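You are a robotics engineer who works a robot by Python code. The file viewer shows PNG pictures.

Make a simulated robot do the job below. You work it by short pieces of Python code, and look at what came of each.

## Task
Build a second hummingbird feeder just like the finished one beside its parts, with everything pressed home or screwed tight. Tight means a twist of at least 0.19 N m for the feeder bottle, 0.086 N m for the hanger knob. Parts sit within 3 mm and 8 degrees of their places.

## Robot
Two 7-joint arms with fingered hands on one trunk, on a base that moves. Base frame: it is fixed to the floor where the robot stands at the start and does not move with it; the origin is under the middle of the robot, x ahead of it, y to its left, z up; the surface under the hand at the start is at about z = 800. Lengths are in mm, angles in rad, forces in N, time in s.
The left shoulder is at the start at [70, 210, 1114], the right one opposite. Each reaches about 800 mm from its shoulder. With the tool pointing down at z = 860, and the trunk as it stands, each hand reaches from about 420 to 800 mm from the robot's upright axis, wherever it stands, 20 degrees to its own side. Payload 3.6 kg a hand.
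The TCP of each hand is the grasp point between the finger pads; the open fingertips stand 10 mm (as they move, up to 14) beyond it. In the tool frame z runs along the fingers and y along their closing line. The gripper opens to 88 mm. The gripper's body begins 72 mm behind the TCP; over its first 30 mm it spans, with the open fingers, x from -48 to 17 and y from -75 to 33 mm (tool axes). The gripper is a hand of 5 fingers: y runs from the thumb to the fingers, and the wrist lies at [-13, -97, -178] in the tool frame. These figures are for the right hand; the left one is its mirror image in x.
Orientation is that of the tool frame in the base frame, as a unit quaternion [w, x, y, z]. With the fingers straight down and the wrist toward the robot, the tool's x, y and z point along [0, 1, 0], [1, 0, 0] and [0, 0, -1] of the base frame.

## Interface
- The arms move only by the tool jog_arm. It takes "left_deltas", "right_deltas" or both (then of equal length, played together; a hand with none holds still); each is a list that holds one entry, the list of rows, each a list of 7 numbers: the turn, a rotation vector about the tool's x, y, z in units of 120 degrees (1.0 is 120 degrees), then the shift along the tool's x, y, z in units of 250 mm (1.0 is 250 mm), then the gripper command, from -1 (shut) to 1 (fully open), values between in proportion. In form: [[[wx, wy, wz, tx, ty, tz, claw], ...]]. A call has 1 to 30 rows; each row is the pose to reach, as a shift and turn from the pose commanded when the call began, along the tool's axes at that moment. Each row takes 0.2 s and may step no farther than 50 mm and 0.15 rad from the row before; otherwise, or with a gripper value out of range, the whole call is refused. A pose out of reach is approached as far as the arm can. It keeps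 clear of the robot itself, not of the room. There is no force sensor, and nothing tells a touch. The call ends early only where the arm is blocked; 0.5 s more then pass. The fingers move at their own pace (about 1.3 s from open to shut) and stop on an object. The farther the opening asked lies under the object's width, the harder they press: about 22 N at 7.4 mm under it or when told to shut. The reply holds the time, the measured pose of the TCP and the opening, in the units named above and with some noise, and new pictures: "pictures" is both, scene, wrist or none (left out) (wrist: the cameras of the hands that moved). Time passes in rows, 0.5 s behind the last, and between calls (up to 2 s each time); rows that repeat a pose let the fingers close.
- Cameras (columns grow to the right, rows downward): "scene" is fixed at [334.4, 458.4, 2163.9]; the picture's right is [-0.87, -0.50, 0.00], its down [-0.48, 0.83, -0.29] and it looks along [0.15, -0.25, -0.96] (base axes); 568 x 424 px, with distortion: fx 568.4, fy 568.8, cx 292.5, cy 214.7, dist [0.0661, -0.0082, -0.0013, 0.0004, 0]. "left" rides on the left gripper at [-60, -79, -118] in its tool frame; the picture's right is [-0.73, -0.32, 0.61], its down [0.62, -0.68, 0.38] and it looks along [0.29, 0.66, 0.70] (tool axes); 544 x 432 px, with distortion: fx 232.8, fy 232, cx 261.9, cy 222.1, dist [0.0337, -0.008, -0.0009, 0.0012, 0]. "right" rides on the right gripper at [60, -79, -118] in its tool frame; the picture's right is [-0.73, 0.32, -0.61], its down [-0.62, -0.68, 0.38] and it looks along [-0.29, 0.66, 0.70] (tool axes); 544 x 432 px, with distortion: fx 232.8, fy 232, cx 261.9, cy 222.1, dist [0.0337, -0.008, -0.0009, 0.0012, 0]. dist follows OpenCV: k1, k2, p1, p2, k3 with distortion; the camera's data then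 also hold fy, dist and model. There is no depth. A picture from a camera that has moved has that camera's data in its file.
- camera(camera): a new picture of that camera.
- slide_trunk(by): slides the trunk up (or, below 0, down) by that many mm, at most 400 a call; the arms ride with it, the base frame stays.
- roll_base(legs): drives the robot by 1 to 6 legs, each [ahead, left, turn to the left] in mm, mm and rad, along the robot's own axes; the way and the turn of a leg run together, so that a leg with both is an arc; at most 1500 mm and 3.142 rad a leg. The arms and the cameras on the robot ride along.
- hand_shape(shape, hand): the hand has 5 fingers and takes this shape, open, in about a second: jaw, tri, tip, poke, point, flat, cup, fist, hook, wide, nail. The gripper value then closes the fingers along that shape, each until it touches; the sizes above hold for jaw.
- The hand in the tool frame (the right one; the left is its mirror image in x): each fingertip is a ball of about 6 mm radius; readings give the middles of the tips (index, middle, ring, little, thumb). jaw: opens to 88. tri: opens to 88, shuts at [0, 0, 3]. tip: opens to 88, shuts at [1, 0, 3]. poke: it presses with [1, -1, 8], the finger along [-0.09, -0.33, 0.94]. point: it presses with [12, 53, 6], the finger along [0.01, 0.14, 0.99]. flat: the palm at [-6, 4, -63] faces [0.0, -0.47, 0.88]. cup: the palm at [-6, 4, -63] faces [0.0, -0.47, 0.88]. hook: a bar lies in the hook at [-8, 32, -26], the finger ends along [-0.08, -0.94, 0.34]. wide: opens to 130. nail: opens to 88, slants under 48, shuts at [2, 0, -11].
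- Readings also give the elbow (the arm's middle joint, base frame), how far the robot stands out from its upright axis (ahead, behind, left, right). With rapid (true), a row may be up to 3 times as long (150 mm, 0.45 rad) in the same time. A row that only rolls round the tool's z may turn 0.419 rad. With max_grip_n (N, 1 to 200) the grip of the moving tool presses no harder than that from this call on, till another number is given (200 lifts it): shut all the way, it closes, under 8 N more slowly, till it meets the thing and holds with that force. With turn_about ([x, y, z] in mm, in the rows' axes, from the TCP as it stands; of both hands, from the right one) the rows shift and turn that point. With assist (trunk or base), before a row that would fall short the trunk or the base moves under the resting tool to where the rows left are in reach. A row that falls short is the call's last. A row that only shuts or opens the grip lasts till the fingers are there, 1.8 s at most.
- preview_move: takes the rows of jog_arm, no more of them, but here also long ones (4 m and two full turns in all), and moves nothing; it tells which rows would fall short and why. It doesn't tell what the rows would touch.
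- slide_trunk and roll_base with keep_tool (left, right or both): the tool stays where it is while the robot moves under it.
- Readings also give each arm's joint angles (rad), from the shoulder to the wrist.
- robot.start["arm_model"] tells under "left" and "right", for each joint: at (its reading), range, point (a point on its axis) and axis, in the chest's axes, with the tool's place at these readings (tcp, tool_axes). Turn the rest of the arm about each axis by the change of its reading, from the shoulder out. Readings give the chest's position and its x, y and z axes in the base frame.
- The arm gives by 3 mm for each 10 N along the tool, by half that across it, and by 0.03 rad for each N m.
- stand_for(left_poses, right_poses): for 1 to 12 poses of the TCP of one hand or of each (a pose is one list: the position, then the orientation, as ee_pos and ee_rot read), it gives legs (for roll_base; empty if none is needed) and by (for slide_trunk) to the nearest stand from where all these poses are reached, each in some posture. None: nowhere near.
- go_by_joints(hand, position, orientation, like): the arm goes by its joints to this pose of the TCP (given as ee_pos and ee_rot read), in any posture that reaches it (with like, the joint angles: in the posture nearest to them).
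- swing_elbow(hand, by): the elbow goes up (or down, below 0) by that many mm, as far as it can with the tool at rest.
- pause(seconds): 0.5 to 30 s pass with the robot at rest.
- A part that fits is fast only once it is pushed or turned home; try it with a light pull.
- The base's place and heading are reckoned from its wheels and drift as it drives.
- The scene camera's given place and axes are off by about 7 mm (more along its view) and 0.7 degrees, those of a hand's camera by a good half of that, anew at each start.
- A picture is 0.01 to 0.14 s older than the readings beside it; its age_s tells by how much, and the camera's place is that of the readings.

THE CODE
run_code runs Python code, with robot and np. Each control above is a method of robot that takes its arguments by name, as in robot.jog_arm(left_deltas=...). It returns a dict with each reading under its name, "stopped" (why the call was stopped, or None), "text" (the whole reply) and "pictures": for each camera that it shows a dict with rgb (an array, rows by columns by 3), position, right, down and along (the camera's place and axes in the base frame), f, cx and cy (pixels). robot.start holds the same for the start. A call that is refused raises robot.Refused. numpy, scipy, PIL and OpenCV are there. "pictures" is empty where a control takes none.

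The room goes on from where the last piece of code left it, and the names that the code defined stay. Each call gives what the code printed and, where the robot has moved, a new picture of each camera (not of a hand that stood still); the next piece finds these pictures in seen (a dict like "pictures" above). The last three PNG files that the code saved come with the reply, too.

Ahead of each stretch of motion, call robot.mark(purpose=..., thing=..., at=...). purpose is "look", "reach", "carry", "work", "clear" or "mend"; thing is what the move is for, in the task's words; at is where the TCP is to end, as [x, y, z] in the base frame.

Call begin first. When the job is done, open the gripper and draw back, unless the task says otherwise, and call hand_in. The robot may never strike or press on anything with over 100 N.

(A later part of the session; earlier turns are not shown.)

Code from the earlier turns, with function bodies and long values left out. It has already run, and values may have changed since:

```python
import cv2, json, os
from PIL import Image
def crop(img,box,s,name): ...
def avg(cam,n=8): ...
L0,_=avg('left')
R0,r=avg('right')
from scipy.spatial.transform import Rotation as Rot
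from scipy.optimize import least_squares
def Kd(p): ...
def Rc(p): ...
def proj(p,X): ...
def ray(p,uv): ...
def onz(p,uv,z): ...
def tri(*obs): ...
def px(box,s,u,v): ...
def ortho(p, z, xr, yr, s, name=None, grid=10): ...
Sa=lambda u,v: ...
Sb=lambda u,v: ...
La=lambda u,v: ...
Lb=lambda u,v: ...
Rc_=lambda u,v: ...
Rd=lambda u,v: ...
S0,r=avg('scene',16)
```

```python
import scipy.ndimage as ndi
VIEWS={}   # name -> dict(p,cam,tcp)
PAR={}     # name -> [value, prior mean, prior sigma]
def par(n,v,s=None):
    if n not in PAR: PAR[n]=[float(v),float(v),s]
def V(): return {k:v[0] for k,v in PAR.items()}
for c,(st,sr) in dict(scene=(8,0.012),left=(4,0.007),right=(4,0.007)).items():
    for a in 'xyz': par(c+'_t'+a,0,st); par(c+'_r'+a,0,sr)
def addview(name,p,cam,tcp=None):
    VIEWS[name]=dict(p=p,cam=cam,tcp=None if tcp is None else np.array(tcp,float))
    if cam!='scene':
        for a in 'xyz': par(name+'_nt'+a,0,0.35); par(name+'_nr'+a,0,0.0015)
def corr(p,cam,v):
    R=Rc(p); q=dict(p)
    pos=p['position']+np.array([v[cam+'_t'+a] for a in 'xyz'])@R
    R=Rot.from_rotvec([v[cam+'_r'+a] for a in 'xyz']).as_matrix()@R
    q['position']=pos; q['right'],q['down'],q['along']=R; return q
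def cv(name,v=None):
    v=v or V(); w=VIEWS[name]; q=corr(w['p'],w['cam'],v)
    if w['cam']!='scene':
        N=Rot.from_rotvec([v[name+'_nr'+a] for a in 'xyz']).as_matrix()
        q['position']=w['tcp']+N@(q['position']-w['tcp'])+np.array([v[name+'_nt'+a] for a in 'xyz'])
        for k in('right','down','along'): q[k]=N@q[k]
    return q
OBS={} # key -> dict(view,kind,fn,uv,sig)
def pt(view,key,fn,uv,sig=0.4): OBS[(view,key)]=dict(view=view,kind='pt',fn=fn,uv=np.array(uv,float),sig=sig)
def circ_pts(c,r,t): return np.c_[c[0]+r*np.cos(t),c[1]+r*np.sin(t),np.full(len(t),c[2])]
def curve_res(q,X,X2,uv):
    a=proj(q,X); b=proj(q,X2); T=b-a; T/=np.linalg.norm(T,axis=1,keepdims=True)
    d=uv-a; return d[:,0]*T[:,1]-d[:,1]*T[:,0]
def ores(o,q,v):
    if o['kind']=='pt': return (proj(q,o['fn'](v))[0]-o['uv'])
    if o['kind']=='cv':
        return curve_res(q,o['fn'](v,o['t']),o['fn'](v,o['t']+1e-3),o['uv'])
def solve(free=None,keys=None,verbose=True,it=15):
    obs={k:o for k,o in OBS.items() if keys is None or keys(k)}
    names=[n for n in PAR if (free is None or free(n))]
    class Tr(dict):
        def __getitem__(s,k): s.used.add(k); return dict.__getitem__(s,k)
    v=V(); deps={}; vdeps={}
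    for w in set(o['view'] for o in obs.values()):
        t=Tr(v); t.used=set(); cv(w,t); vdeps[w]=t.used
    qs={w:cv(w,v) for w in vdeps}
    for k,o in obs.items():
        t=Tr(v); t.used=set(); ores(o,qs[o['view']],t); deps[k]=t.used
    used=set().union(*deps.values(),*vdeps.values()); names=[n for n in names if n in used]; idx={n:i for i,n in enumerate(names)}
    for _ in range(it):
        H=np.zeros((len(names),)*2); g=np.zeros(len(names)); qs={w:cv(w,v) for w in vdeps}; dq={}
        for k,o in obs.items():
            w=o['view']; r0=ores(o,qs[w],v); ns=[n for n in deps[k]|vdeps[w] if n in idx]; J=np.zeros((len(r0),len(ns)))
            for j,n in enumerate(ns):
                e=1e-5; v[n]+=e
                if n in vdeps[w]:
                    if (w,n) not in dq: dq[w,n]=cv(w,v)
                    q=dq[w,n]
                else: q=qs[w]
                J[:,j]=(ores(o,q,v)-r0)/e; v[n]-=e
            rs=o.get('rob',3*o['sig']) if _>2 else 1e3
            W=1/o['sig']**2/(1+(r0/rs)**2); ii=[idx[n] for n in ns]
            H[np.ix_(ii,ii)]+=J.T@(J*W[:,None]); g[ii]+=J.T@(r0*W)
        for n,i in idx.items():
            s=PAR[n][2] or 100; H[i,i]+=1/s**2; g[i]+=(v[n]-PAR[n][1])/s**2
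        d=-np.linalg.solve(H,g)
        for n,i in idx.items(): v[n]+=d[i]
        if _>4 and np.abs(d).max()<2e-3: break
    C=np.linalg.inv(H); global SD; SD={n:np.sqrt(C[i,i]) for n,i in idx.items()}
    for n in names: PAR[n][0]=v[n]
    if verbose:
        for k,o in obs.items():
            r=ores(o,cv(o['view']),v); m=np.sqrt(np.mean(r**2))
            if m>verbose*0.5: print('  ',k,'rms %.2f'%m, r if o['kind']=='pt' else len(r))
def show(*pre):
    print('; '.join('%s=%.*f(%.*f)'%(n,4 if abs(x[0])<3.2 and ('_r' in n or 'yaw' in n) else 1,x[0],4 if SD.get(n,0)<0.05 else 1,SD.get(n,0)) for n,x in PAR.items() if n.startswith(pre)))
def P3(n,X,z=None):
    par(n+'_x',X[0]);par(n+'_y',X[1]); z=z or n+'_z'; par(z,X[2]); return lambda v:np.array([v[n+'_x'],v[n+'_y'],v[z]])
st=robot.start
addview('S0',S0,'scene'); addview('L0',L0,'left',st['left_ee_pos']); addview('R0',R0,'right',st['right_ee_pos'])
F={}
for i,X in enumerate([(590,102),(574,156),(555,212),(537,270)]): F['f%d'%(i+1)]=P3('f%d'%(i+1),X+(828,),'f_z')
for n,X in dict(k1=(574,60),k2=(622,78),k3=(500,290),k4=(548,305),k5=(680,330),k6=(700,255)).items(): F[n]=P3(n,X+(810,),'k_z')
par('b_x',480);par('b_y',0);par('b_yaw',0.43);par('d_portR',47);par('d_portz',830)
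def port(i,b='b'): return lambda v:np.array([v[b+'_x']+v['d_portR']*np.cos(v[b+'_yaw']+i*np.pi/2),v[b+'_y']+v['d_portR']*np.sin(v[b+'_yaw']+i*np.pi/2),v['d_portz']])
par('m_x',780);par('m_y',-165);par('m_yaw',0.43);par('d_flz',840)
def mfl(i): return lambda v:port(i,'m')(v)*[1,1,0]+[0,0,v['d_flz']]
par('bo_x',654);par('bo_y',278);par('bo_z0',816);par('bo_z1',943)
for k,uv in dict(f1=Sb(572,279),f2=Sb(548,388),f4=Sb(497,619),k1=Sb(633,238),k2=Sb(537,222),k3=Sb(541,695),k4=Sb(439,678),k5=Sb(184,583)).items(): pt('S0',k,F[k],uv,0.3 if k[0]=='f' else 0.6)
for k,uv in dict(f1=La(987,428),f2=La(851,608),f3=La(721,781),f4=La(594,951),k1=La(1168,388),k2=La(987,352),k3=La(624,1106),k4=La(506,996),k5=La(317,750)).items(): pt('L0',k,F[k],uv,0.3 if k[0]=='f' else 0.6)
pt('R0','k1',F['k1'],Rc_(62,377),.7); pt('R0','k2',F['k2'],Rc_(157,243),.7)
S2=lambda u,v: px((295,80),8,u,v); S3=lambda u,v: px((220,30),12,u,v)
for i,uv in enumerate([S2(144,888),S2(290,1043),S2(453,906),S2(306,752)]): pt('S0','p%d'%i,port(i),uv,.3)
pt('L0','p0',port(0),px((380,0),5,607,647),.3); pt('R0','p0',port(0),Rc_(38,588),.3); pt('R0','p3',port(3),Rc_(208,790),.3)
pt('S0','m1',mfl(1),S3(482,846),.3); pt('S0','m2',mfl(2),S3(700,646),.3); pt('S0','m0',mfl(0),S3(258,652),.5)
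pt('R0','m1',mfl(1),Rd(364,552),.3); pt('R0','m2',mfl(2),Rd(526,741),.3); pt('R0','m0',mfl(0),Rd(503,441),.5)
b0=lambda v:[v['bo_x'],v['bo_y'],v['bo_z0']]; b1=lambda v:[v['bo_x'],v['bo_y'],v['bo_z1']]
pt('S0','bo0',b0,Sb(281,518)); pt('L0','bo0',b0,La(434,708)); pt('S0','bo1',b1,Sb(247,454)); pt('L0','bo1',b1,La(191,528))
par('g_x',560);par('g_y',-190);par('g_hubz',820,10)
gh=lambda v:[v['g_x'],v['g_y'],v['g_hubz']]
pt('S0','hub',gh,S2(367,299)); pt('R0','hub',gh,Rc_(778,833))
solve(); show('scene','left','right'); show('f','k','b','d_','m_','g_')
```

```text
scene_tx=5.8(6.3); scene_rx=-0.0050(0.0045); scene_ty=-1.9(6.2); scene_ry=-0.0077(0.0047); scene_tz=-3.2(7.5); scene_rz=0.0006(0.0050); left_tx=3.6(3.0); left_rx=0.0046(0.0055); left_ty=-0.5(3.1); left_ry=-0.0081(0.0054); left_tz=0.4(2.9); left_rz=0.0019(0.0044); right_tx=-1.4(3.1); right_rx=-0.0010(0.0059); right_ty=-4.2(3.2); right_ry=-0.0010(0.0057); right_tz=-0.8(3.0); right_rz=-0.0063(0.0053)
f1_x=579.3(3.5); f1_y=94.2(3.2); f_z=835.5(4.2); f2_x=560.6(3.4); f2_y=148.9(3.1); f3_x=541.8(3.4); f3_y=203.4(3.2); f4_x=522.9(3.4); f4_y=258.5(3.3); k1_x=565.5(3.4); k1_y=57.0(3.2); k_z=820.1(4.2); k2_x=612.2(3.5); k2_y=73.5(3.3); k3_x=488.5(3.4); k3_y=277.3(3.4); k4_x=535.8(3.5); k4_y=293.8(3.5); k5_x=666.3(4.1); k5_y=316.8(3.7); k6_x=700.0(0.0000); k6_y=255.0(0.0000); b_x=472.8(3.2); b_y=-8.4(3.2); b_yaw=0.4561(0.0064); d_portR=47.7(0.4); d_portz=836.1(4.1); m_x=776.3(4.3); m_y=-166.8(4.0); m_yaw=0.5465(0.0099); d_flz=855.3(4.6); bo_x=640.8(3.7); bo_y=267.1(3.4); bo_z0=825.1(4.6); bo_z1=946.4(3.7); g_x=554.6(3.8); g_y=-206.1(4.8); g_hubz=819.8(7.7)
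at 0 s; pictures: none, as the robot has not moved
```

```python
def chan(rgb,kind):
    a=rgb.astype(np.float32); R,G,B=a[...,0],a[...,1],a[...,2]
    return dict(G=G,R=R,B=B,Y=(R+G+B)/3,red=R-G,green=G-(R+B)/2,yellow=(R+G)/2-B,nG=-G,nR=-R,nB=-B,nY=-(R+G+B)/3,nred=G-R,ngreen=(R+B)/2-G)[kind]
def circ(b,r,z):
    def g(v,x): return x(v) if callable(x) else (v[x] if isinstance(x,str) else x)
    def fn(v,t):
        c=b(v) if callable(b) else (v[b+'_x'],v[b+'_y'])
        return circ_pts((c[0],c[1],g(v,z)),g(v,r),np.asarray(t,float))
    return fn
def snap(view,key,fn,t,ch,mode='edge',w=3,sig=0.5,thr=4,ok=None):
    # edge: channel is higher on the left of the curve seen from above (inside of a ccw circle); ridge: channel peaks on the curve
    v=V(); q=cv(view); t=np.asarray(t,float); a=proj(q,fn(v,t)); T=proj(q,fn(v,t+1e-3))-a; T/=np.linalg.norm(T,axis=1,keepdims=True)
    N=np.c_[T[:,1],-T[:,0]]
    im=ndi.gaussian_filter(chan(q['rgb'],ch),0.6); s=np.arange(-w-1,w+1.01,0.1); H,W=im.shape; uv=[];tt=[]
    for i in range(len(t)):
        pts=a[i]+s[:,None]*N[i]
        if pts.min()<1 or pts[:,0].max()>W-2 or pts[:,1].max()>H-2: continue
        if ok is not None and not ok(a[i]): continue
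        pr=np.mean([ndi.map_coordinates(im,[pts[:,1]+o*T[i,1],pts[:,0]+o*T[i,0]],order=1) for o in(-.7,0,.7)],0); pr=ndi.gaussian_filter1d(pr,4)
        g=np.gradient(pr)*10
        if mode=='edge':
            j=np.argmax(g[10:-10])+10
            if g[j]<thr or j in(10,len(s)-11): continue
            sj=s[j]
        else:
            j1=np.argmax(g); j2=np.argmin(g)
            if j2<=j1 or g[j1]<thr or -g[j2]<thr or j1<3 or j2>len(s)-4: continue
            sj=(s[j1]+s[j2])/2
        uv.append(a[i]+sj*N[i]); tt.append(t[i])
    if len(tt)>2: OBS[(view,key)]=dict(view=view,kind='cv',fn=fn,uv=np.array(uv),t=np.array(tt),sig=sig,rob=0.5,args=(view,key,fn,t,ch,mode,w,sig,thr,ok))
    else: OBS.pop((view,key),None)
    return len(tt)
def resnap(w=None,view=None):
    for k,o in list(OBS.items()):
        if 'args' in o and (view is None or k[0]==view):
            a=list(o['args']); 
            if w and a[5]=='edge': a[6]=w
            snap(*a)
def overlay(view,box,s,name,curves=(),pts=(),obs=True,gain=1):
    q=cv(view) if isinstance(view,str) else view; v=V(); x0,y0,x1,y1=box
    im=cv2.resize(np.clip(q['rgb'][y0:y1,x0:x1]*float(gain),0,255).astype(np.uint8),None,fx=s,fy=s,interpolation=cv2.INTER_CUBIC)
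    f=lambda uv:np.round(((uv-[x0,y0]+0.5)*s-0.5)*16).astype(np.int32)
    for c in curves:
        X=c(v,np.linspace(0,2*np.pi,90)) if callable(c) else c
        cv2.polylines(im,[f(proj(q,X))],False,(0,255,255),1,cv2.LINE_AA,4)
    for X in pts: cv2.circle(im,tuple(f(proj(q,X)[0]).tolist()),48,(255,0,255),1,cv2.LINE_AA,4)
    if obs and isinstance(view,str):
        for k,o in OBS.items():
            if k[0]==view:
                for uv in np.atleast_2d(o['uv']): cv2.circle(im,tuple(f(uv).tolist()),24,(0,0,255),-1,cv2.LINE_AA,4)
    if name: Image.fromarray(im).save(name)
    return im
par('d_rimR',63);par('d_rimz',828,5);par('d_ringR',80);par('g_z',817,6);par('d_hubRo',25);par('d_hubRi',19)
par('d_colRo',18);par('d_colRi',12);par('d_colz',845,8);par('d_pRo',8);par('d_pRi',4)
par('r_x',400);par('r_y',205);par('d_roofR',63);par('r_z',802,5);par('r_bz',830,8);par('d_bossR',12);par('d_holeR',4.5)
C=dict(rim=circ('b','d_rimR','d_rimz'),ring=circ('g','d_ringR','g_z'),hubo=circ('g','d_hubRo','g_hubz'),hubi=circ('g','d_hubRi','g_hubz'),
 colo=circ('b','d_colRo','d_colz'),coli=circ('b','d_colRi','d_colz'),roof=circ('r','d_roofR','r_z'),boss=circ('r','d_bossR','r_bz'),hole=circ('r','d_holeR','r_bz'))
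for i in range(4): C['po%d'%i]=circ(port(i),'d_pRo','d_portz'); C['pi%d'%i]=circ(port(i),'d_pRi','d_portz')
print(onz(cv('L0'),Lb(338,1002),830))
overlay('S0',(280,80,390,310),5,'a.png',C.values())
overlay('R0',(0,250,260,432),5,'b.png',C.values())
overlay('L0',(340,80,544,420),4,'c.png',C.values())
```

```text
[406.13 198.3  830.  ]
at 0 s; pictures: a.png, b.png, c.png
```

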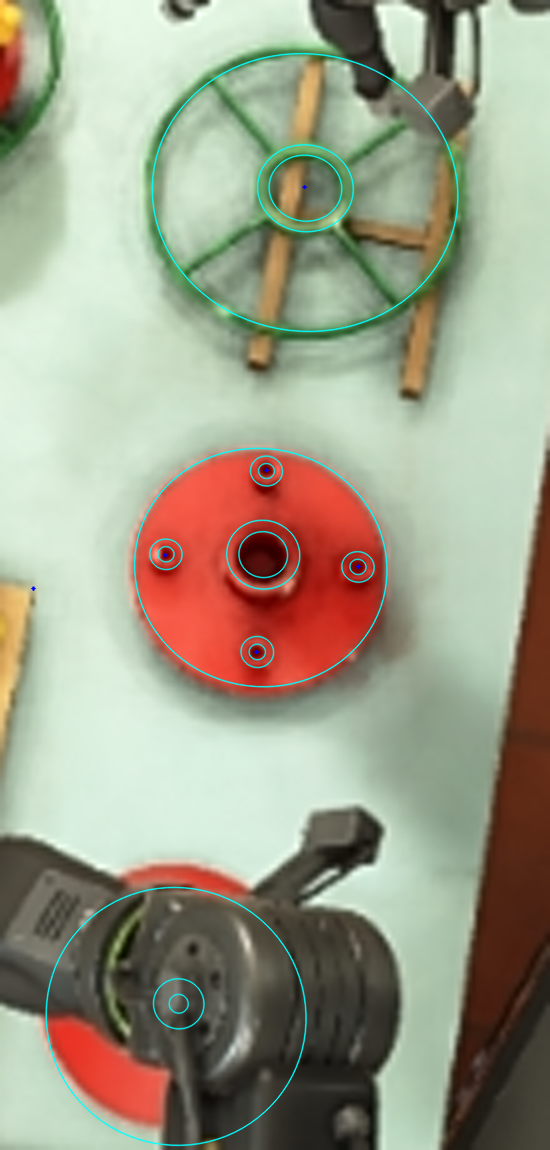

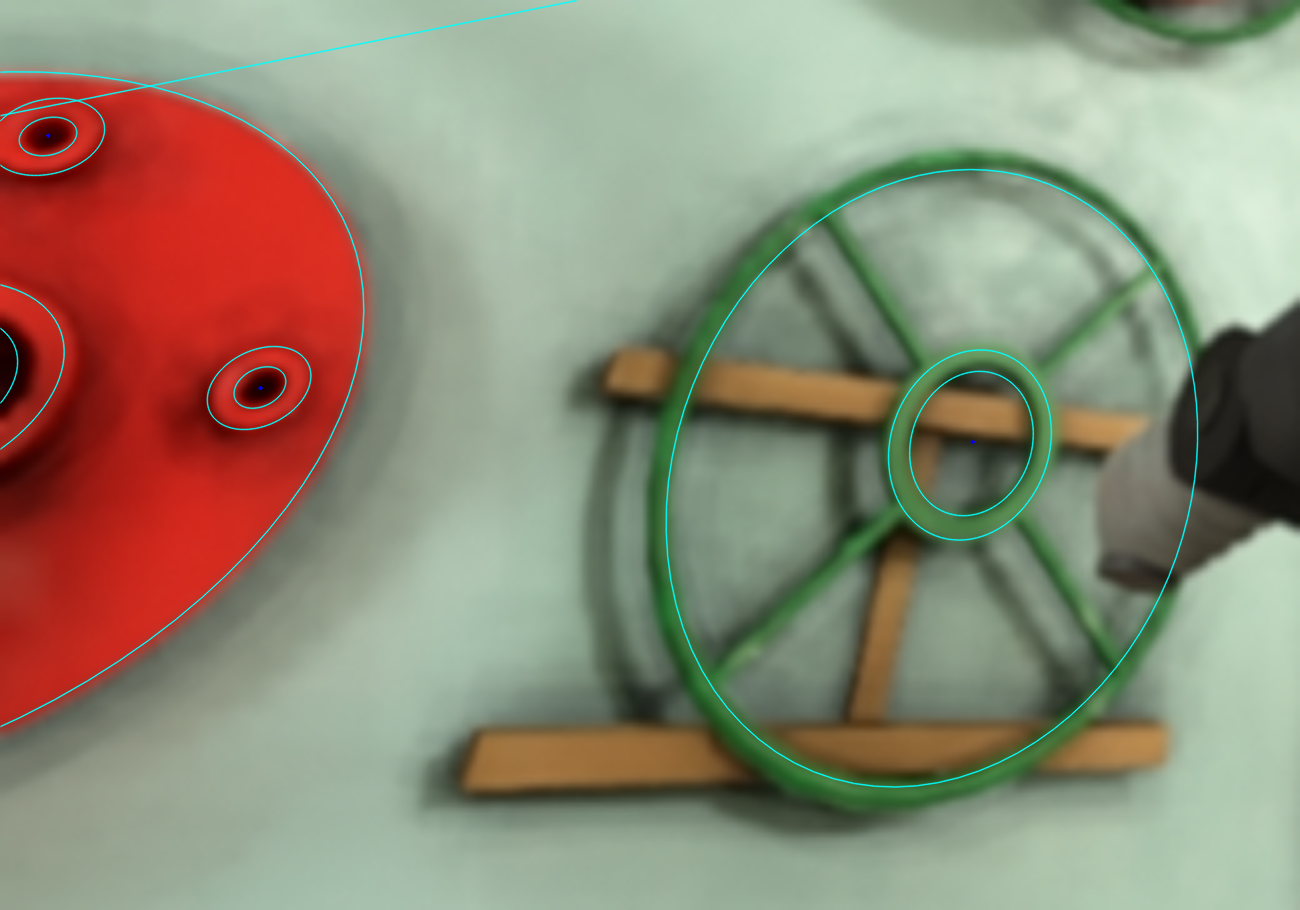

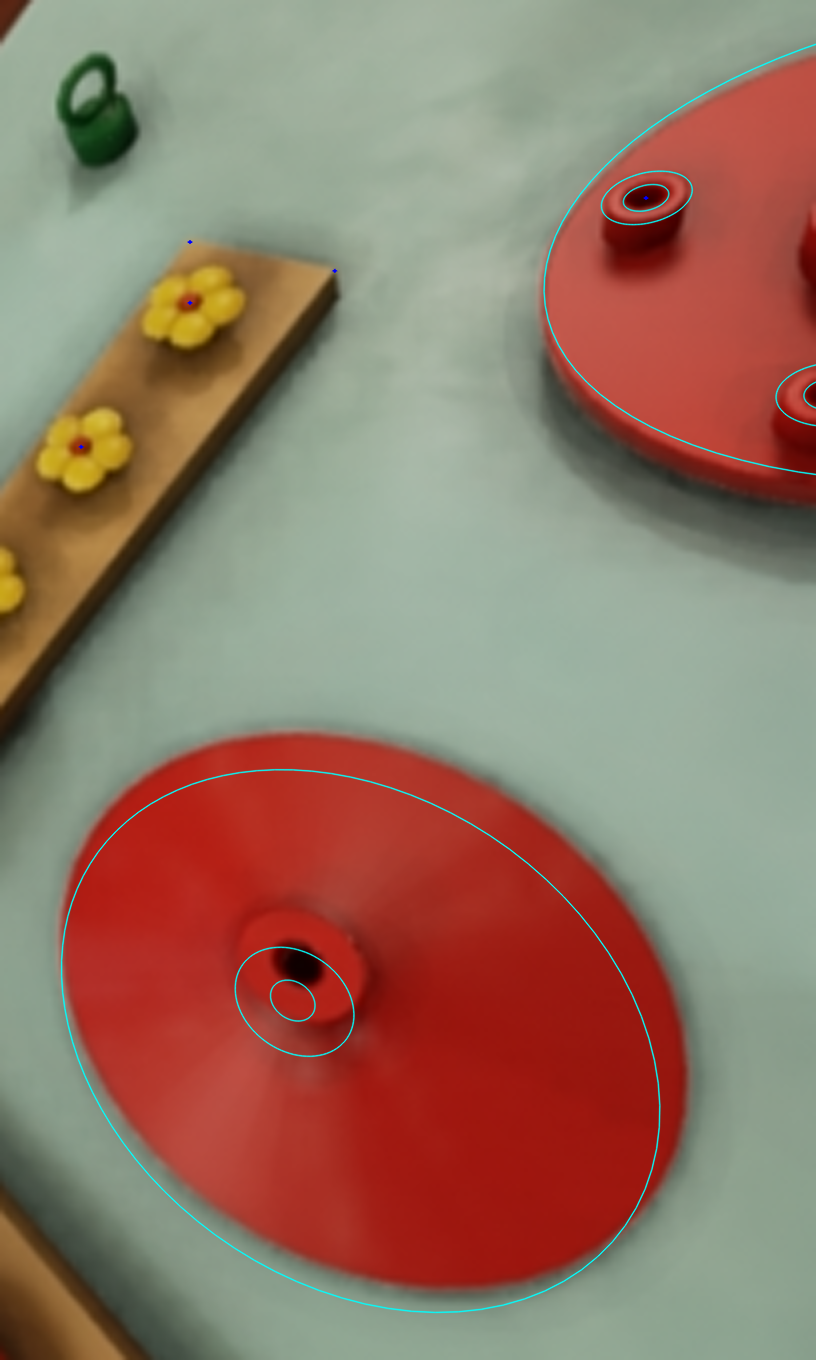

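```python
def setp(**k):
    for n,x in k.items(): PAR[n][0]=float(x); PAR[n][1]=float(x)
setp(r_x=406,r_y=198,d_ringR=83,d_rimz=825,d_colz=838,d_roofR=64)
T=lambda n=60,a=0,b=360: np.radians(np.linspace(a,b,n,endpoint=False))
def facing(view,c,half=80,far=True,n=30):
    q=cv(view); d=np.array(c[:2])-q['position'][:2]; a=np.degrees(np.arctan2(d[1],d[0]))+(0 if far else 180); return T(n,a-half,a+half)
v=V(); bc=(v['b_x'],v['b_y'])
for w in('S0','R0'): print(snap(w,'ring',C['ring'],T(80),'green','ridge',5,thr=2))
for w in('S0','R0','L0'): print(snap(w,'rim',C['rim'],facing(w,bc,90),'red','edge',4))
for w in('S0','L0'): print(snap(w,'roof',C['roof'],T(80),'red','edge',5,thr=15))
pt('L0','rh',lambda v:[v['r_x'],v['r_y'],v['r_bz']],Lb(338,1002),.5)
pt('S0','col',lambda v:[v['b_x'],v['b_y'],v['d_colz']],S2(298,893),.5)
solve(); resnap(2)
print(snap('R0','coli',C['coli'],T(40),'nR','edge',4,thr=8), snap('R0','hubo',C['hubo'],facing('R0',(555,-206)),'nY','edge',2), snap('R0','hubi',C['hubi'],facing('R0',(555,-206),far=False),'Y','edge',2))
solve(); show('scene','left','right'); show('f','k_','b','d_','m_','g_','r_')
def spoke(i,b='g'): return lambda v,t: np.c_[v[b+'_x']+np.asarray(t)*np.cos(v[b+'_yaw']+i*np.pi/2),v[b+'_y']+np.asarray(t)*np.sin(v[b+'_yaw']+i*np.pi/2),np.full(len(t),v[b+'_z'])]
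par('g_yaw',np.radians(-24))
for w in('S0','R0'):
    for i in range(4): snap(w,'sp%d'%i,spoke(i),np.linspace(32,74,10),'green','ridge',4,thr=2)
solve(); show('g_'); print(np.degrees(V()['g_yaw']),np.degrees(V()['b_yaw']))
overlay('R0',(0,250,260,432),5,'b.png',[C[k] for k in C if k not in('roof','boss','hole')])
overlay('L0',(340,80,544,420),4,'c.png',C.values())
# arm model
AM=robot.start['arm_model']
CH=dict(p=np.array(st['chest position']),R=np.array(st['chest axes']).T)
def fk(h,q,full=False):
    m=AM[h]; R=np.eye(3); t=np.zeros(3); pts=[];axs=[]
    for i in range(7):
        a=np.array(m['axis'][i]); a=a/np.linalg.norm(a); p=np.array(m['point'][i]); pts.append(R@p+t); axs.append(R@a)
        Ri=Rot.from_rotvec(a*(q[i]-m['at'][i])).as_matrix(); t=R@(p-Ri@p)+t; R=R@Ri
    P=CH['R']@(R@np.array(m['tcp'])+t)+CH['p']; RR=CH['R']@R@np.array(m['tool_axes']).T
    if full: return P,RR,np.array(pts)@CH['R'].T+CH['p'],np.array(axs)@CH['R'].T
    return P,RR
for h in('left','right'): print(fk(h,st[h+'_joint angles'],True))
```

```text
70
70
30
6
9
31
80
   ('R0', 'hub') rms 0.59 [ 0.14 -0.83]
0 0 10
   ('R0', 'hub') rms 0.61 [ 0.25 -0.82]
   ('R0', 'hubi') rms 0.99 10
scene_tx=5.3(5.5); scene_rx=-0.0056(0.0040); scene_ty=-1.0(5.6); scene_ry=-0.0079(0.0039); scene_tz=-6.1(6.9); scene_rz=0.0017(0.0046); left_tx=4.8(2.7); left_rx=0.0039(0.0048); left_ty=0.4(2.8); left_ry=-0.0075(0.0049); left_tz=1.4(2.5); left_rz=0.0042(0.0041); right_tx=-2.0(3.0); right_rx=0.0005(0.0044); right_ty=-3.7(2.8); right_ry=-0.0023(0.0046); right_tz=0.7(2.5); right_rz=-0.0072(0.0043)
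f1_x=580.1(3.2); f1_y=93.8(3.0); f_z=833.3(2.5); f2_x=561.2(3.2); f2_y=148.6(3.0); f3_x=542.2(3.2); f3_y=203.3(3.0); f4_x=523.2(3.2); f4_y=258.5(3.1); k_z=817.7(2.5); b_x=473.3(3.0); b_y=-9.0(3.0); b_yaw=0.4548(0.0060); d_portR=47.8(0.3); d_portz=834.2(2.3); m_x=778.3(3.9); m_y=-168.5(3.7); m_yaw=0.5463(0.0098); d_flz=851.8(2.8); bo_x=641.6(3.4); bo_y=267.4(3.2); bo_z0=822.7(2.9); bo_z1=944.2(2.3); g_x=555.1(3.4); g_y=-205.6(3.5); g_hubz=821.1(2.8); d_rimR=63.6(0.5); d_rimz=822.6(2.4); d_ringR=81.7(0.5); g_z=819.8(2.5); d_hubRo=25.0(0.0000); d_hubRi=18.4(0.4); d_colRo=18.0(0.0000); d_colRi=12.0(0.0000); d_colz=837.6(3.8); d_pRo=8.0(0.0000); d_pRi=4.0(0.0000); r_x=404.9(3.1); r_y=197.5(3.0); d_roofR=65.1(0.4); r_z=803.7(2.6); r_bz=837.4(3.7); d_bossR=12.0(0.0000); d_holeR=4.5(0.0000)
   ('R0', 'hub') rms 0.63 [ 0.26 -0.86]
   ('R0', 'hubi') rms 1.02 10
g_x=555.5(3.3); g_y=-205.8(3.5); g_hubz=821.0(2.7); g_z=820.0(2.5); g_yaw=-0.4132(0.0051)
-23.67352738058704 26.056232234078006
(array([ 446.5 ,  241.66, 1006.35]), array([[ 0.,  1.,  0.],
       [ 1., -0.,  0.],
       [ 0.,  0., -1.]]), array([[  70.5 ,  142.3 , 1114.15],
       [  70.5 ,  210.2 , 1114.12],
       [  98.02,  298.  , 1117.82],
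       [ 189.19,  493.99, 1133.51],
       [ 257.21,  426.88, 1153.6 ],
       [ 349.23,  254.17, 1183.98],
       [ 382.43,  254.24, 1140.1 ]]), array([[-0.  , -1.  ,  0.  ],
       [-0.13, -0.  ,  0.99],
       [-0.3 , -0.95, -0.04],
       [ 0.25, -0.04, -0.97],
       [-0.46,  0.87, -0.15],
       [-0.7 , -0.47, -0.53],
       [-0.6 ,  0.  ,  0.8 ]]))
(array([ 550.18, -134.16, 1072.63]), array([[ 0.,  1.,  0.],
       [ 1., -0.,  0.],
       [ 0.,  0., -1.]]), array([[  70.5 , -142.4 , 1114.2 ],
       [  70.5 , -210.3 , 1114.13],
       [ 134.47, -271.67, 1138.94],
       [ 302.12, -393.19, 1202.88],
       [ 366.81, -323.34, 1224.25],
       [ 452.83, -146.87, 1250.16],
       [ 486.07, -146.84, 1206.32]]), array([[-0.  , -1.  ,  0.  ],
       [ 0.36,  0.  , -0.93],
       [ 0.69, -0.67,  0.27],
       [-0.34,  0.03,  0.94],
       [ 0.43,  0.89,  0.13],
       [ 0.72, -0.43,  0.54],
       [ 0.6 ,  0.  , -0.8 ]]))
at 0 s; pictures: b.png, c.png
```

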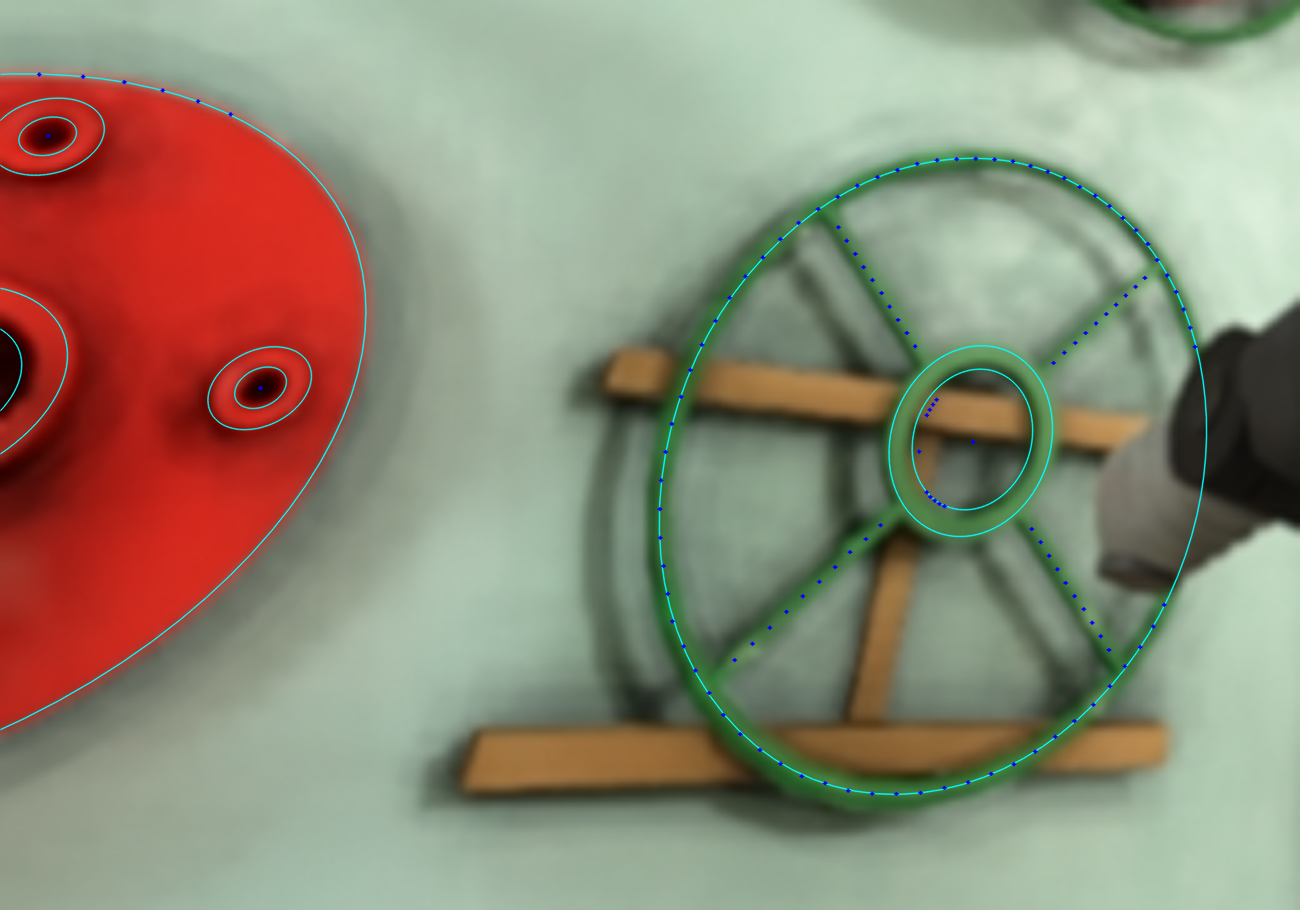

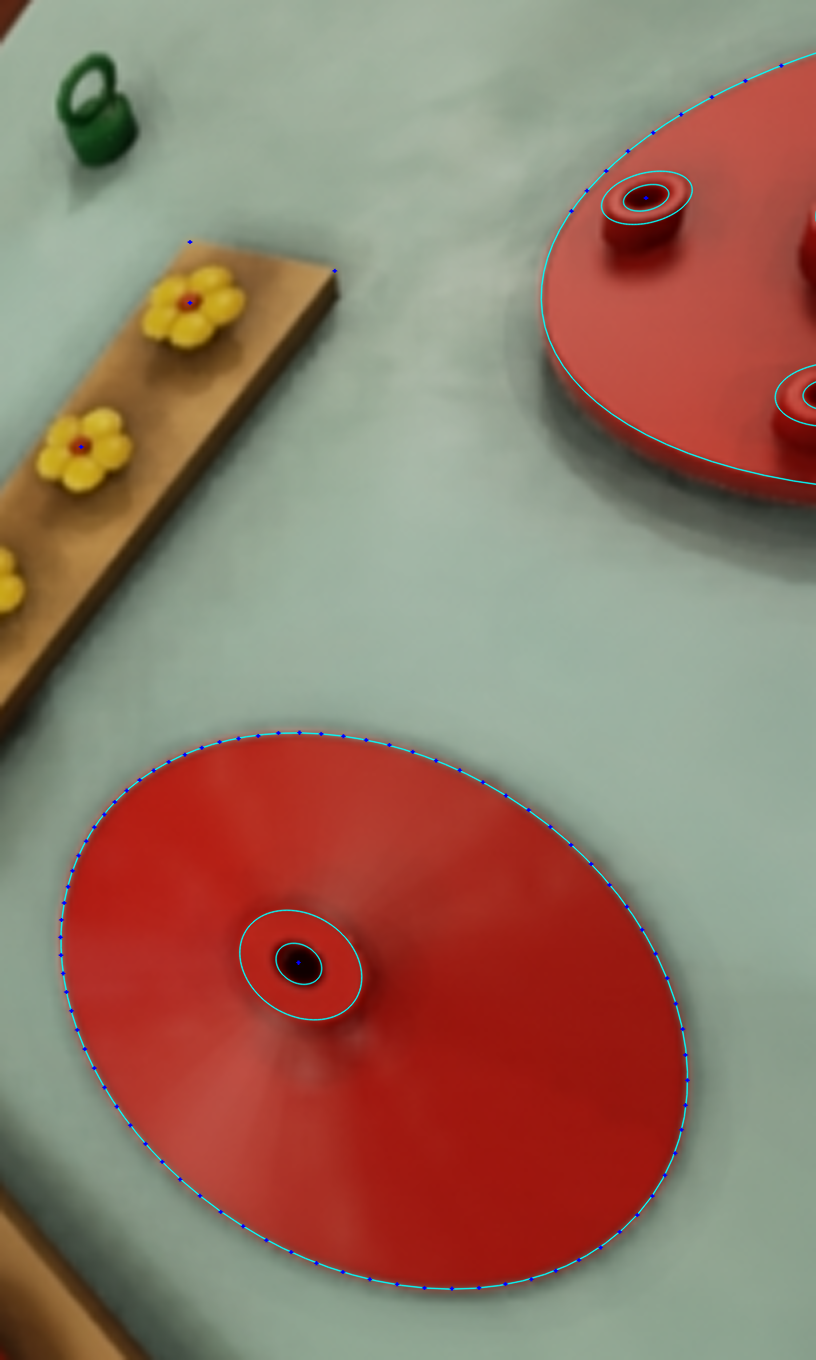

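```python
OBS.pop(('R0','hubi')); OBS.pop(('R0','hub'))
a=ortho(cv('L0'),831,(495,610),(65,290),5,None,10); b=ortho(cv('S0'),831,(495,610),(65,290),5,None,10)
Image.fromarray(np.vstack([a,b])).save('a.png')
a=ortho(cv('R0'),850,(690,870),(-260,-80),4,None,20); b=ortho(cv('S0'),850,(690,870),(-260,-80),4,None,20)
Image.fromarray(np.hstack([a,b])).save('b.png')
R_DOWN=np.array([[0,1,0],[1,0,0],[0,0,-1.]])
def RY(yaw,pitch=0,roll=0):
    # yaw (deg, about base z): direction thumb->fingers; pitch about tool x; roll about tool y
    return Rot.from_euler('z',yaw,degrees=True).as_matrix()@R_DOWN@Rot.from_euler('XY',[pitch,roll],degrees=True).as_matrix()
def ik(h,P,R,q0=None,dz=0,n=1):
    m=AM[h]; lo,hi=np.array(m['range']).T; best=None
    for k in range(n):
        qq=np.clip(np.array(q0 if q0 is not None else m['at'])+(np.random.randn(7)*0.5 if k else 0),lo+.011,hi-.011)
        def f(q):
            p,r=fk(h,q); return np.r_[(p+[0,0,dz]-P)/100,Rot.from_matrix(r@R.T).as_rotvec(),1e-3*(q-qq)]
        s=least_squares(f,qq,bounds=(lo+.01,hi-.01),max_nfev=40); e=np.linalg.norm(s.fun[:6])
        if best is None or e<best[1]: best=(s.x,e)
        if e<2e-3: break
    return best
for h,P in(('left',(473,-9,935)),('left',(473,-9,835)),('right',(473,-9,990)),('right',(473,-9,828))):
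  for dz in(0,100,200):
    ok=[]
    for sgn in(1,-1):
        y=-40 if h=='left' else 40; q=None
        while abs(y)<220:
            q,e=ik(h,np.array(P,float),RY(y),q,dz)
            if e>5e-3: break
            ok.append(y); y+=15*sgn
    print(h,P,dz,(min(ok),max(ok)) if ok else None)
```

```text
left (473, -9, 935) 0 (-145, 80)
left (473, -9, 935) 100 (-160, 95)
left (473, -9, 935) 200 (-160, 95)
left (473, -9, 835) 0 (-160, 95)
left (473, -9, 835) 100 (-160, 95)
left (473, -9, 835) 200 (-145, 80)
right (473, -9, 990) 0 (-80, 145)
right (473, -9, 990) 100 (-95, 160)
right (473, -9, 990) 200 (-95, 160)
right (473, -9, 828) 0 (-95, 160)
right (473, -9, 828) 100 (-95, 160)
right (473, -9, 828) 200 (-95, 145)
at 0 s; pictures: a.png, b.png
```

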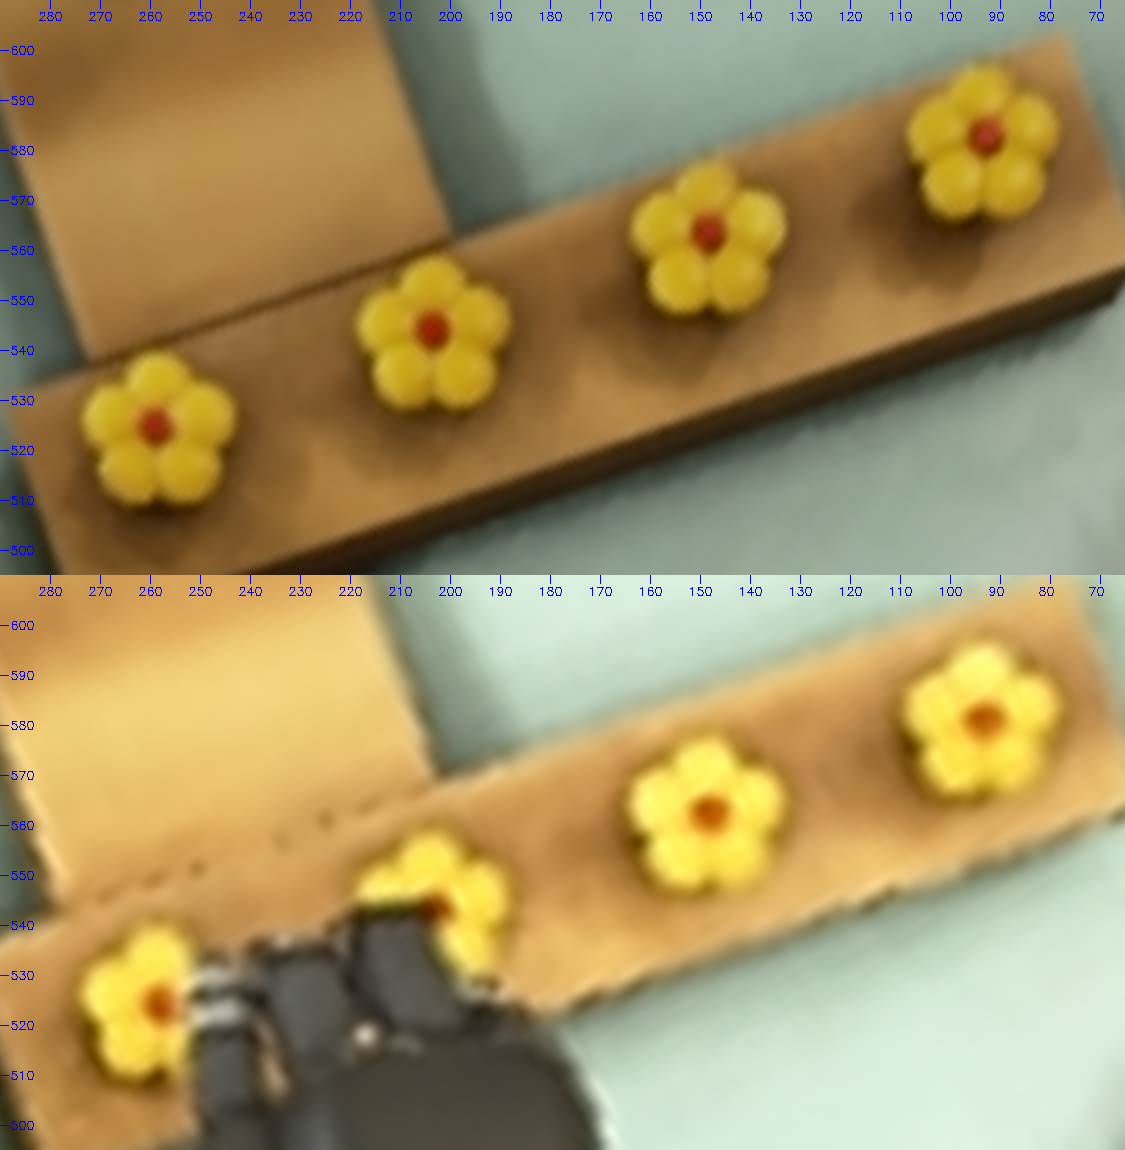

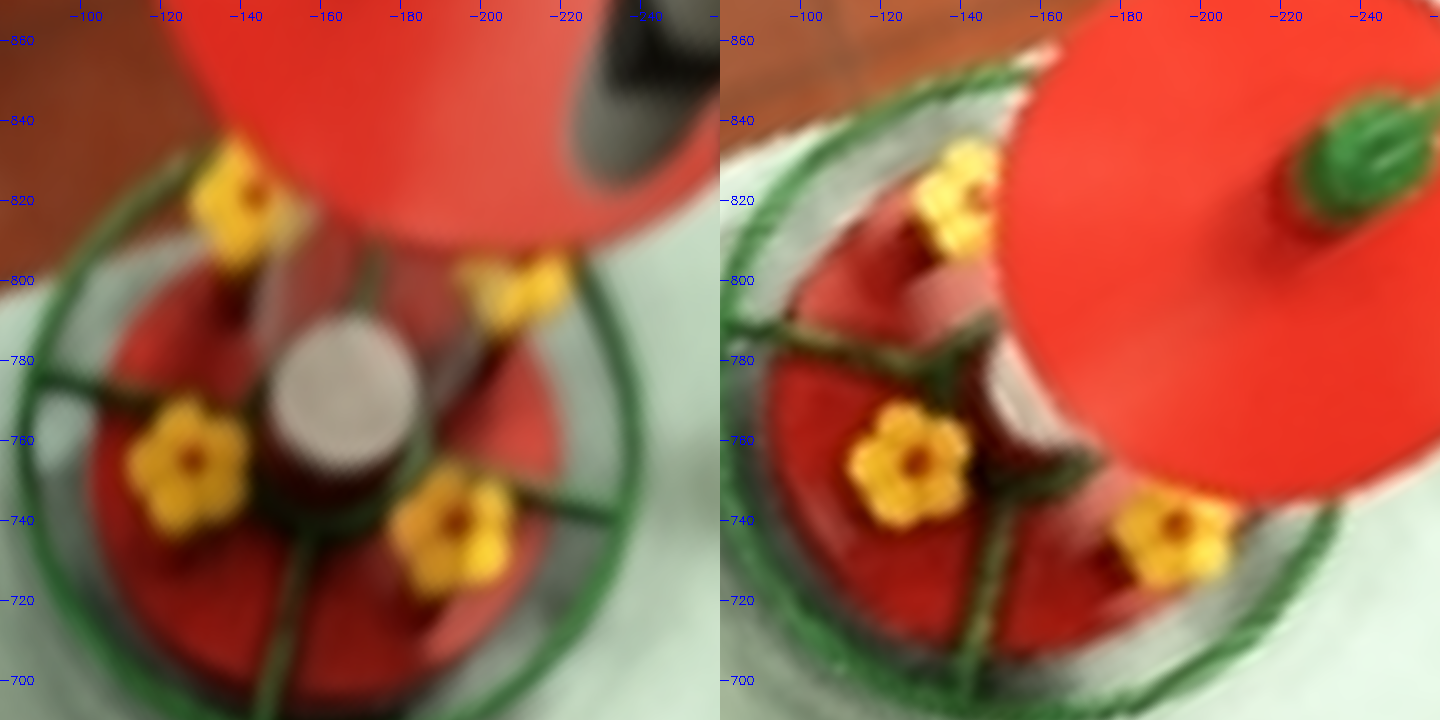

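```python
from scipy.interpolate import PchipInterpolator
def q2R(q): return Rot.from_quat([q[1],q[2],q[3],q[0]]).as_matrix()
def R2q(R): x,y,z,w=Rot.from_matrix(R).as_quat(); return [w,x,y,z]
CMD={h:dict(P=np.array(st[h+'_ee_pos'],float),R=R_DOWN.copy(),g=88.) for h in('left','right')}
GMAX=dict(left=88.,right=88.); LAST=st; LOG=[]
def path(h,wps,v=38,w=0.12,acc=14,n=None):
    c=CMD[h]; Ps=[c['P']]; Rs=[c['R']]; gs=[c['g']]
    for wp in wps:
        Ps.append(np.array(wp[0],float)); Rs.append(wp[1] if len(wp)>1 and wp[1] is not None else Rs[-1]); gs.append(wp[2] if len(wp)>2 and wp[2] is not None else gs[-1])
    ang=[np.linalg.norm(Rot.from_matrix(Rs[i].T@Rs[i+1]).as_rotvec()) for i in range(len(wps))]
    s=np.r_[0,np.cumsum([max(np.linalg.norm(Ps[i+1]-Ps[i])/v,ang[i]/w,1e-3) for i in range(len(wps))])]
    fP=PchipInterpolator(s,np.array(Ps)) if len(wps)>1 else (lambda x:Ps[0]+(Ps[1]-Ps[0])*x/s[-1])
    ta=v/acc; L=s[-1]; Tt=L+ta if L>ta else 2*np.sqrt(L*ta); ta=min(ta,Tt/2); N=n or max(1,int(np.ceil(Tt)))
    out=[]
    for k in range(1,N+1):
        t=Tt*k/N; vm=L/(Tt-ta)
        x=vm*t*t/2/ta if t<ta else (L-vm*(Tt-t)**2/2/ta if t>Tt-ta else vm*(t-ta/2)); x=min(x,L)
        i=min(np.searchsorted(s,x,'right')-1,len(wps)-1); u=(x-s[i])/(s[i+1]-s[i])
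        R=Rs[i]@Rot.from_rotvec(u*Rot.from_matrix(Rs[i].T@Rs[i+1]).as_rotvec()).as_matrix()
        out.append((np.array(fP(x)),R,gs[i]+u*(gs[i+1]-gs[i])))
    return out
def torows(h,poses):
    c=CMD[h]
    return [[*(Rot.from_matrix(c['R'].T@R).as_rotvec()/np.radians(120)).tolist(),*(c['R'].T@(P-c['P'])/250).tolist(),float(np.clip(2*g/GMAX[h]-1,-1,1))] for P,R,g in poses]
def rep(r,hs):
    for h in hs:
        P=np.array(r[h+'_ee_pos']); R=q2R(r[h+'_ee_rot']); c=CMD[h]
        print('%s t=%.1f pos'%(h,r['clock']),P,'err',P-c['P'],'rot err(mrad)',np.round(1000*Rot.from_matrix(R@c['R'].T).as_rotvec(),0),'w',r[h+'_grip_width'],'q',r[h+'_joint angles'])
    if r['stopped']: print('STOPPED',r['stopped']); print(r['text'])
def play(left=None,right=None,quiet=False,**kw):
    global LAST
    D={h:list(p) for h,p in(('left',left),('right',right)) if p}; N=max(len(p) for p in D.values())
    for p in D.values(): p+= [p[-1]]*(N-len(p))
    for a in range(0,N,30):
        r=robot.jog_arm(**{h+'_deltas':[torows(h,p[a:a+30])] for h,p in D.items()},**kw); LAST=r
        for h,p in D.items():
            P,R,g=p[a:a+30][-1]; CMD[h]=dict(P=P.copy(),R=R.copy(),g=g)
        LOG.append((r['clock'],{h:dict(CMD[h]) for h in CMD},{k:x for k,x in r.items() if k!='pictures'}))
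        if r['stopped']: rep(r,D); raise RuntimeError('stopped')
    if not quiet: rep(r,D)
    return r
def prev(left=None,right=None):
    D={h:list(p) for h,p in(('left',left),('right',right)) if p}; N=max(len(p) for p in D.values())
    for p in D.values(): p+= [p[-1]]*(N-len(p))
    r=robot.preview_move(**{h+'_deltas':[torows(h,p[:30])] for h,p in D.items()}); print(r['text']); return r
def shape(h,s):
    global LAST
    LAST=robot.hand_shape(shape=s,hand=h); GMAX[h]=130. if s=='wide' else 88.; CMD[h]['g']=GMAX[h]; print(h,s,LAST[h+'_grip_width'],LAST[h+'_fingertips'])
def look(name,cam,n=8):
    p,_=avg(cam,n); p.pop('stack'); addview(name,p,cam,None if cam=='scene' else LAST[cam+'_ee_pos']); VIEWS[name]['read']={k:x for k,x in LAST.items() if k!='pictures'}; return p
pr=path('right',[((555.5,-206,885),RY(21.3),68)]); pl=path('left',[((523,258.5,895),RY(0),50)])
prev(pl,pr)
```

```text
every row is in reach
left fingertips at the last pose, as now bent (base frame): [[570.0, 252.0, 893.0], [571.0, 266.0, 892.0], [571.0, 280.0, 895.0], [569.0, 293.0, 911.0], [471.0, 257.0, 894.0]]
right fingertips at the last pose, as now bent (base frame): [[598.0, -184.0, 884.0], [604.0, -196.0, 883.0], [609.0, -209.0, 886.0], [612.0, -222.0, 902.0], [508.0, -224.0, 885.0]]
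at 0 s; pictures: scene
```

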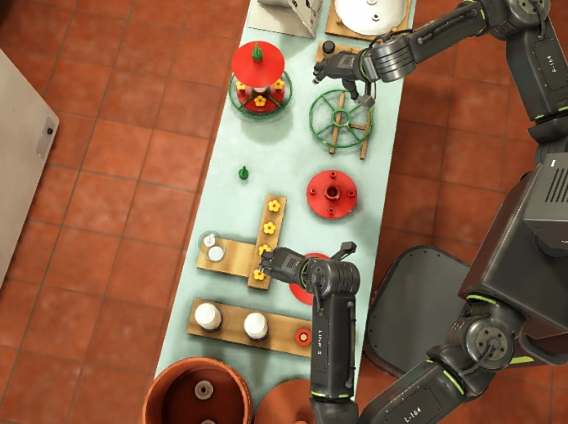

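```python
robot.mark(purpose='reach',thing='perch ring (right hand) and first flower (left hand)',at=[555.5,-206,885])
shape('right','tri'); shape('left','tri')
pr=path('right',[((555.5,-206,885),RY(21.3),68)]); pl=path('left',[((523,258.5,895),RY(0),50)],n=len(pr))
r=play(pl,pr); print(r['text'])
look('R1','right'); look('L1','left'); look('S1','scene')
```

```text
right tri 86.3 [[6.4, 48.6, 2.7], [-7.2, 49.9, 2.3], [-21.0, -6.7, -42.4], [-30.7, -8.1, -46.4], [-0.5, -49.7, 1.1]]
left tri 86.2 [[-6.6, 49.0, 2.2], [6.7, 50.7, 3.0], [21.5, -7.4, -41.9], [30.9, -7.0, -47.5], [-0.4, -50.3, 0.6]]
left t=5.0 pos [521.5 257.7 895.7] err [-1.5 -0.8  0.7] rot err(mrad) [1. 1. 1.] w 49.3 q [1.536, 1.157, -1.67, 2.056, 0.934, -1.094, 1.073]
right t=5.0 pos [ 553.9 -204.9  886.3] err [-1.6  1.1  1.3] rot err(mrad) [-4.  1. -2.] w 71.1 q [1.709, 0.984, -1.911, 1.876, 1.154, -0.799, 0.719]
clock: 5.0
left_ee_pos: [521.5, 257.7, 895.7]
left_ee_rot: [-0.001, 0.707, 0.708, 0.0]
left_grip_width: 49.3
left_shape: tri
left_fingertips: [[-6.7, 30.3, 3.2], [7.2, 31.2, 3.0], [20.1, -6.2, -46.4], [29.6, -7.2, -51.7], [-0.4, -30.5, 3.1]]
left_joint angles: [1.536, 1.157, -1.67, 2.056, 0.934, -1.094, 1.073]
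left_elbow: [220.4, 479.1, 1110.2]
right_ee_pos: [553.9, -204.9, 886.3]
right_ee_rot: [0.001, 0.565, 0.825, -0.002]
right_grip_width: 71.1
right_shape: tri
right_fingertips: [[7.3, 38.7, 4.1], [-6.6, 39.3, 3.6], [-21.1, -5.9, -45.8], [-30.3, -6.5, -51.8], [-0.2, -40.1, 2.7]]
right_joint angles: [1.709, 0.984, -1.911, 1.876, 1.154, -0.799, 0.719]
right_elbow: [263.2, -452.8, 1132.7]
left joints allow a turn about the tool's z of: [1.92, -1.571]
right joints allow a turn about the tool's z of: [1.92, -1.571]
trunk travel left (down, up): [-650.0, 290.0]
robot x, y, heading: [3.8, 0.6, -0.0]
stands out: [616.0, 267.0, 547.0, 523.0]
chest position: [2.5, 0.2, 1116.2]
chest axes: [[1.0, 0.0, -0.0026], [0.0, 1.0, -0.0002], [0.0026, 0.0002, 1.0]]
at 5 s; pictures: scene, right, left
```

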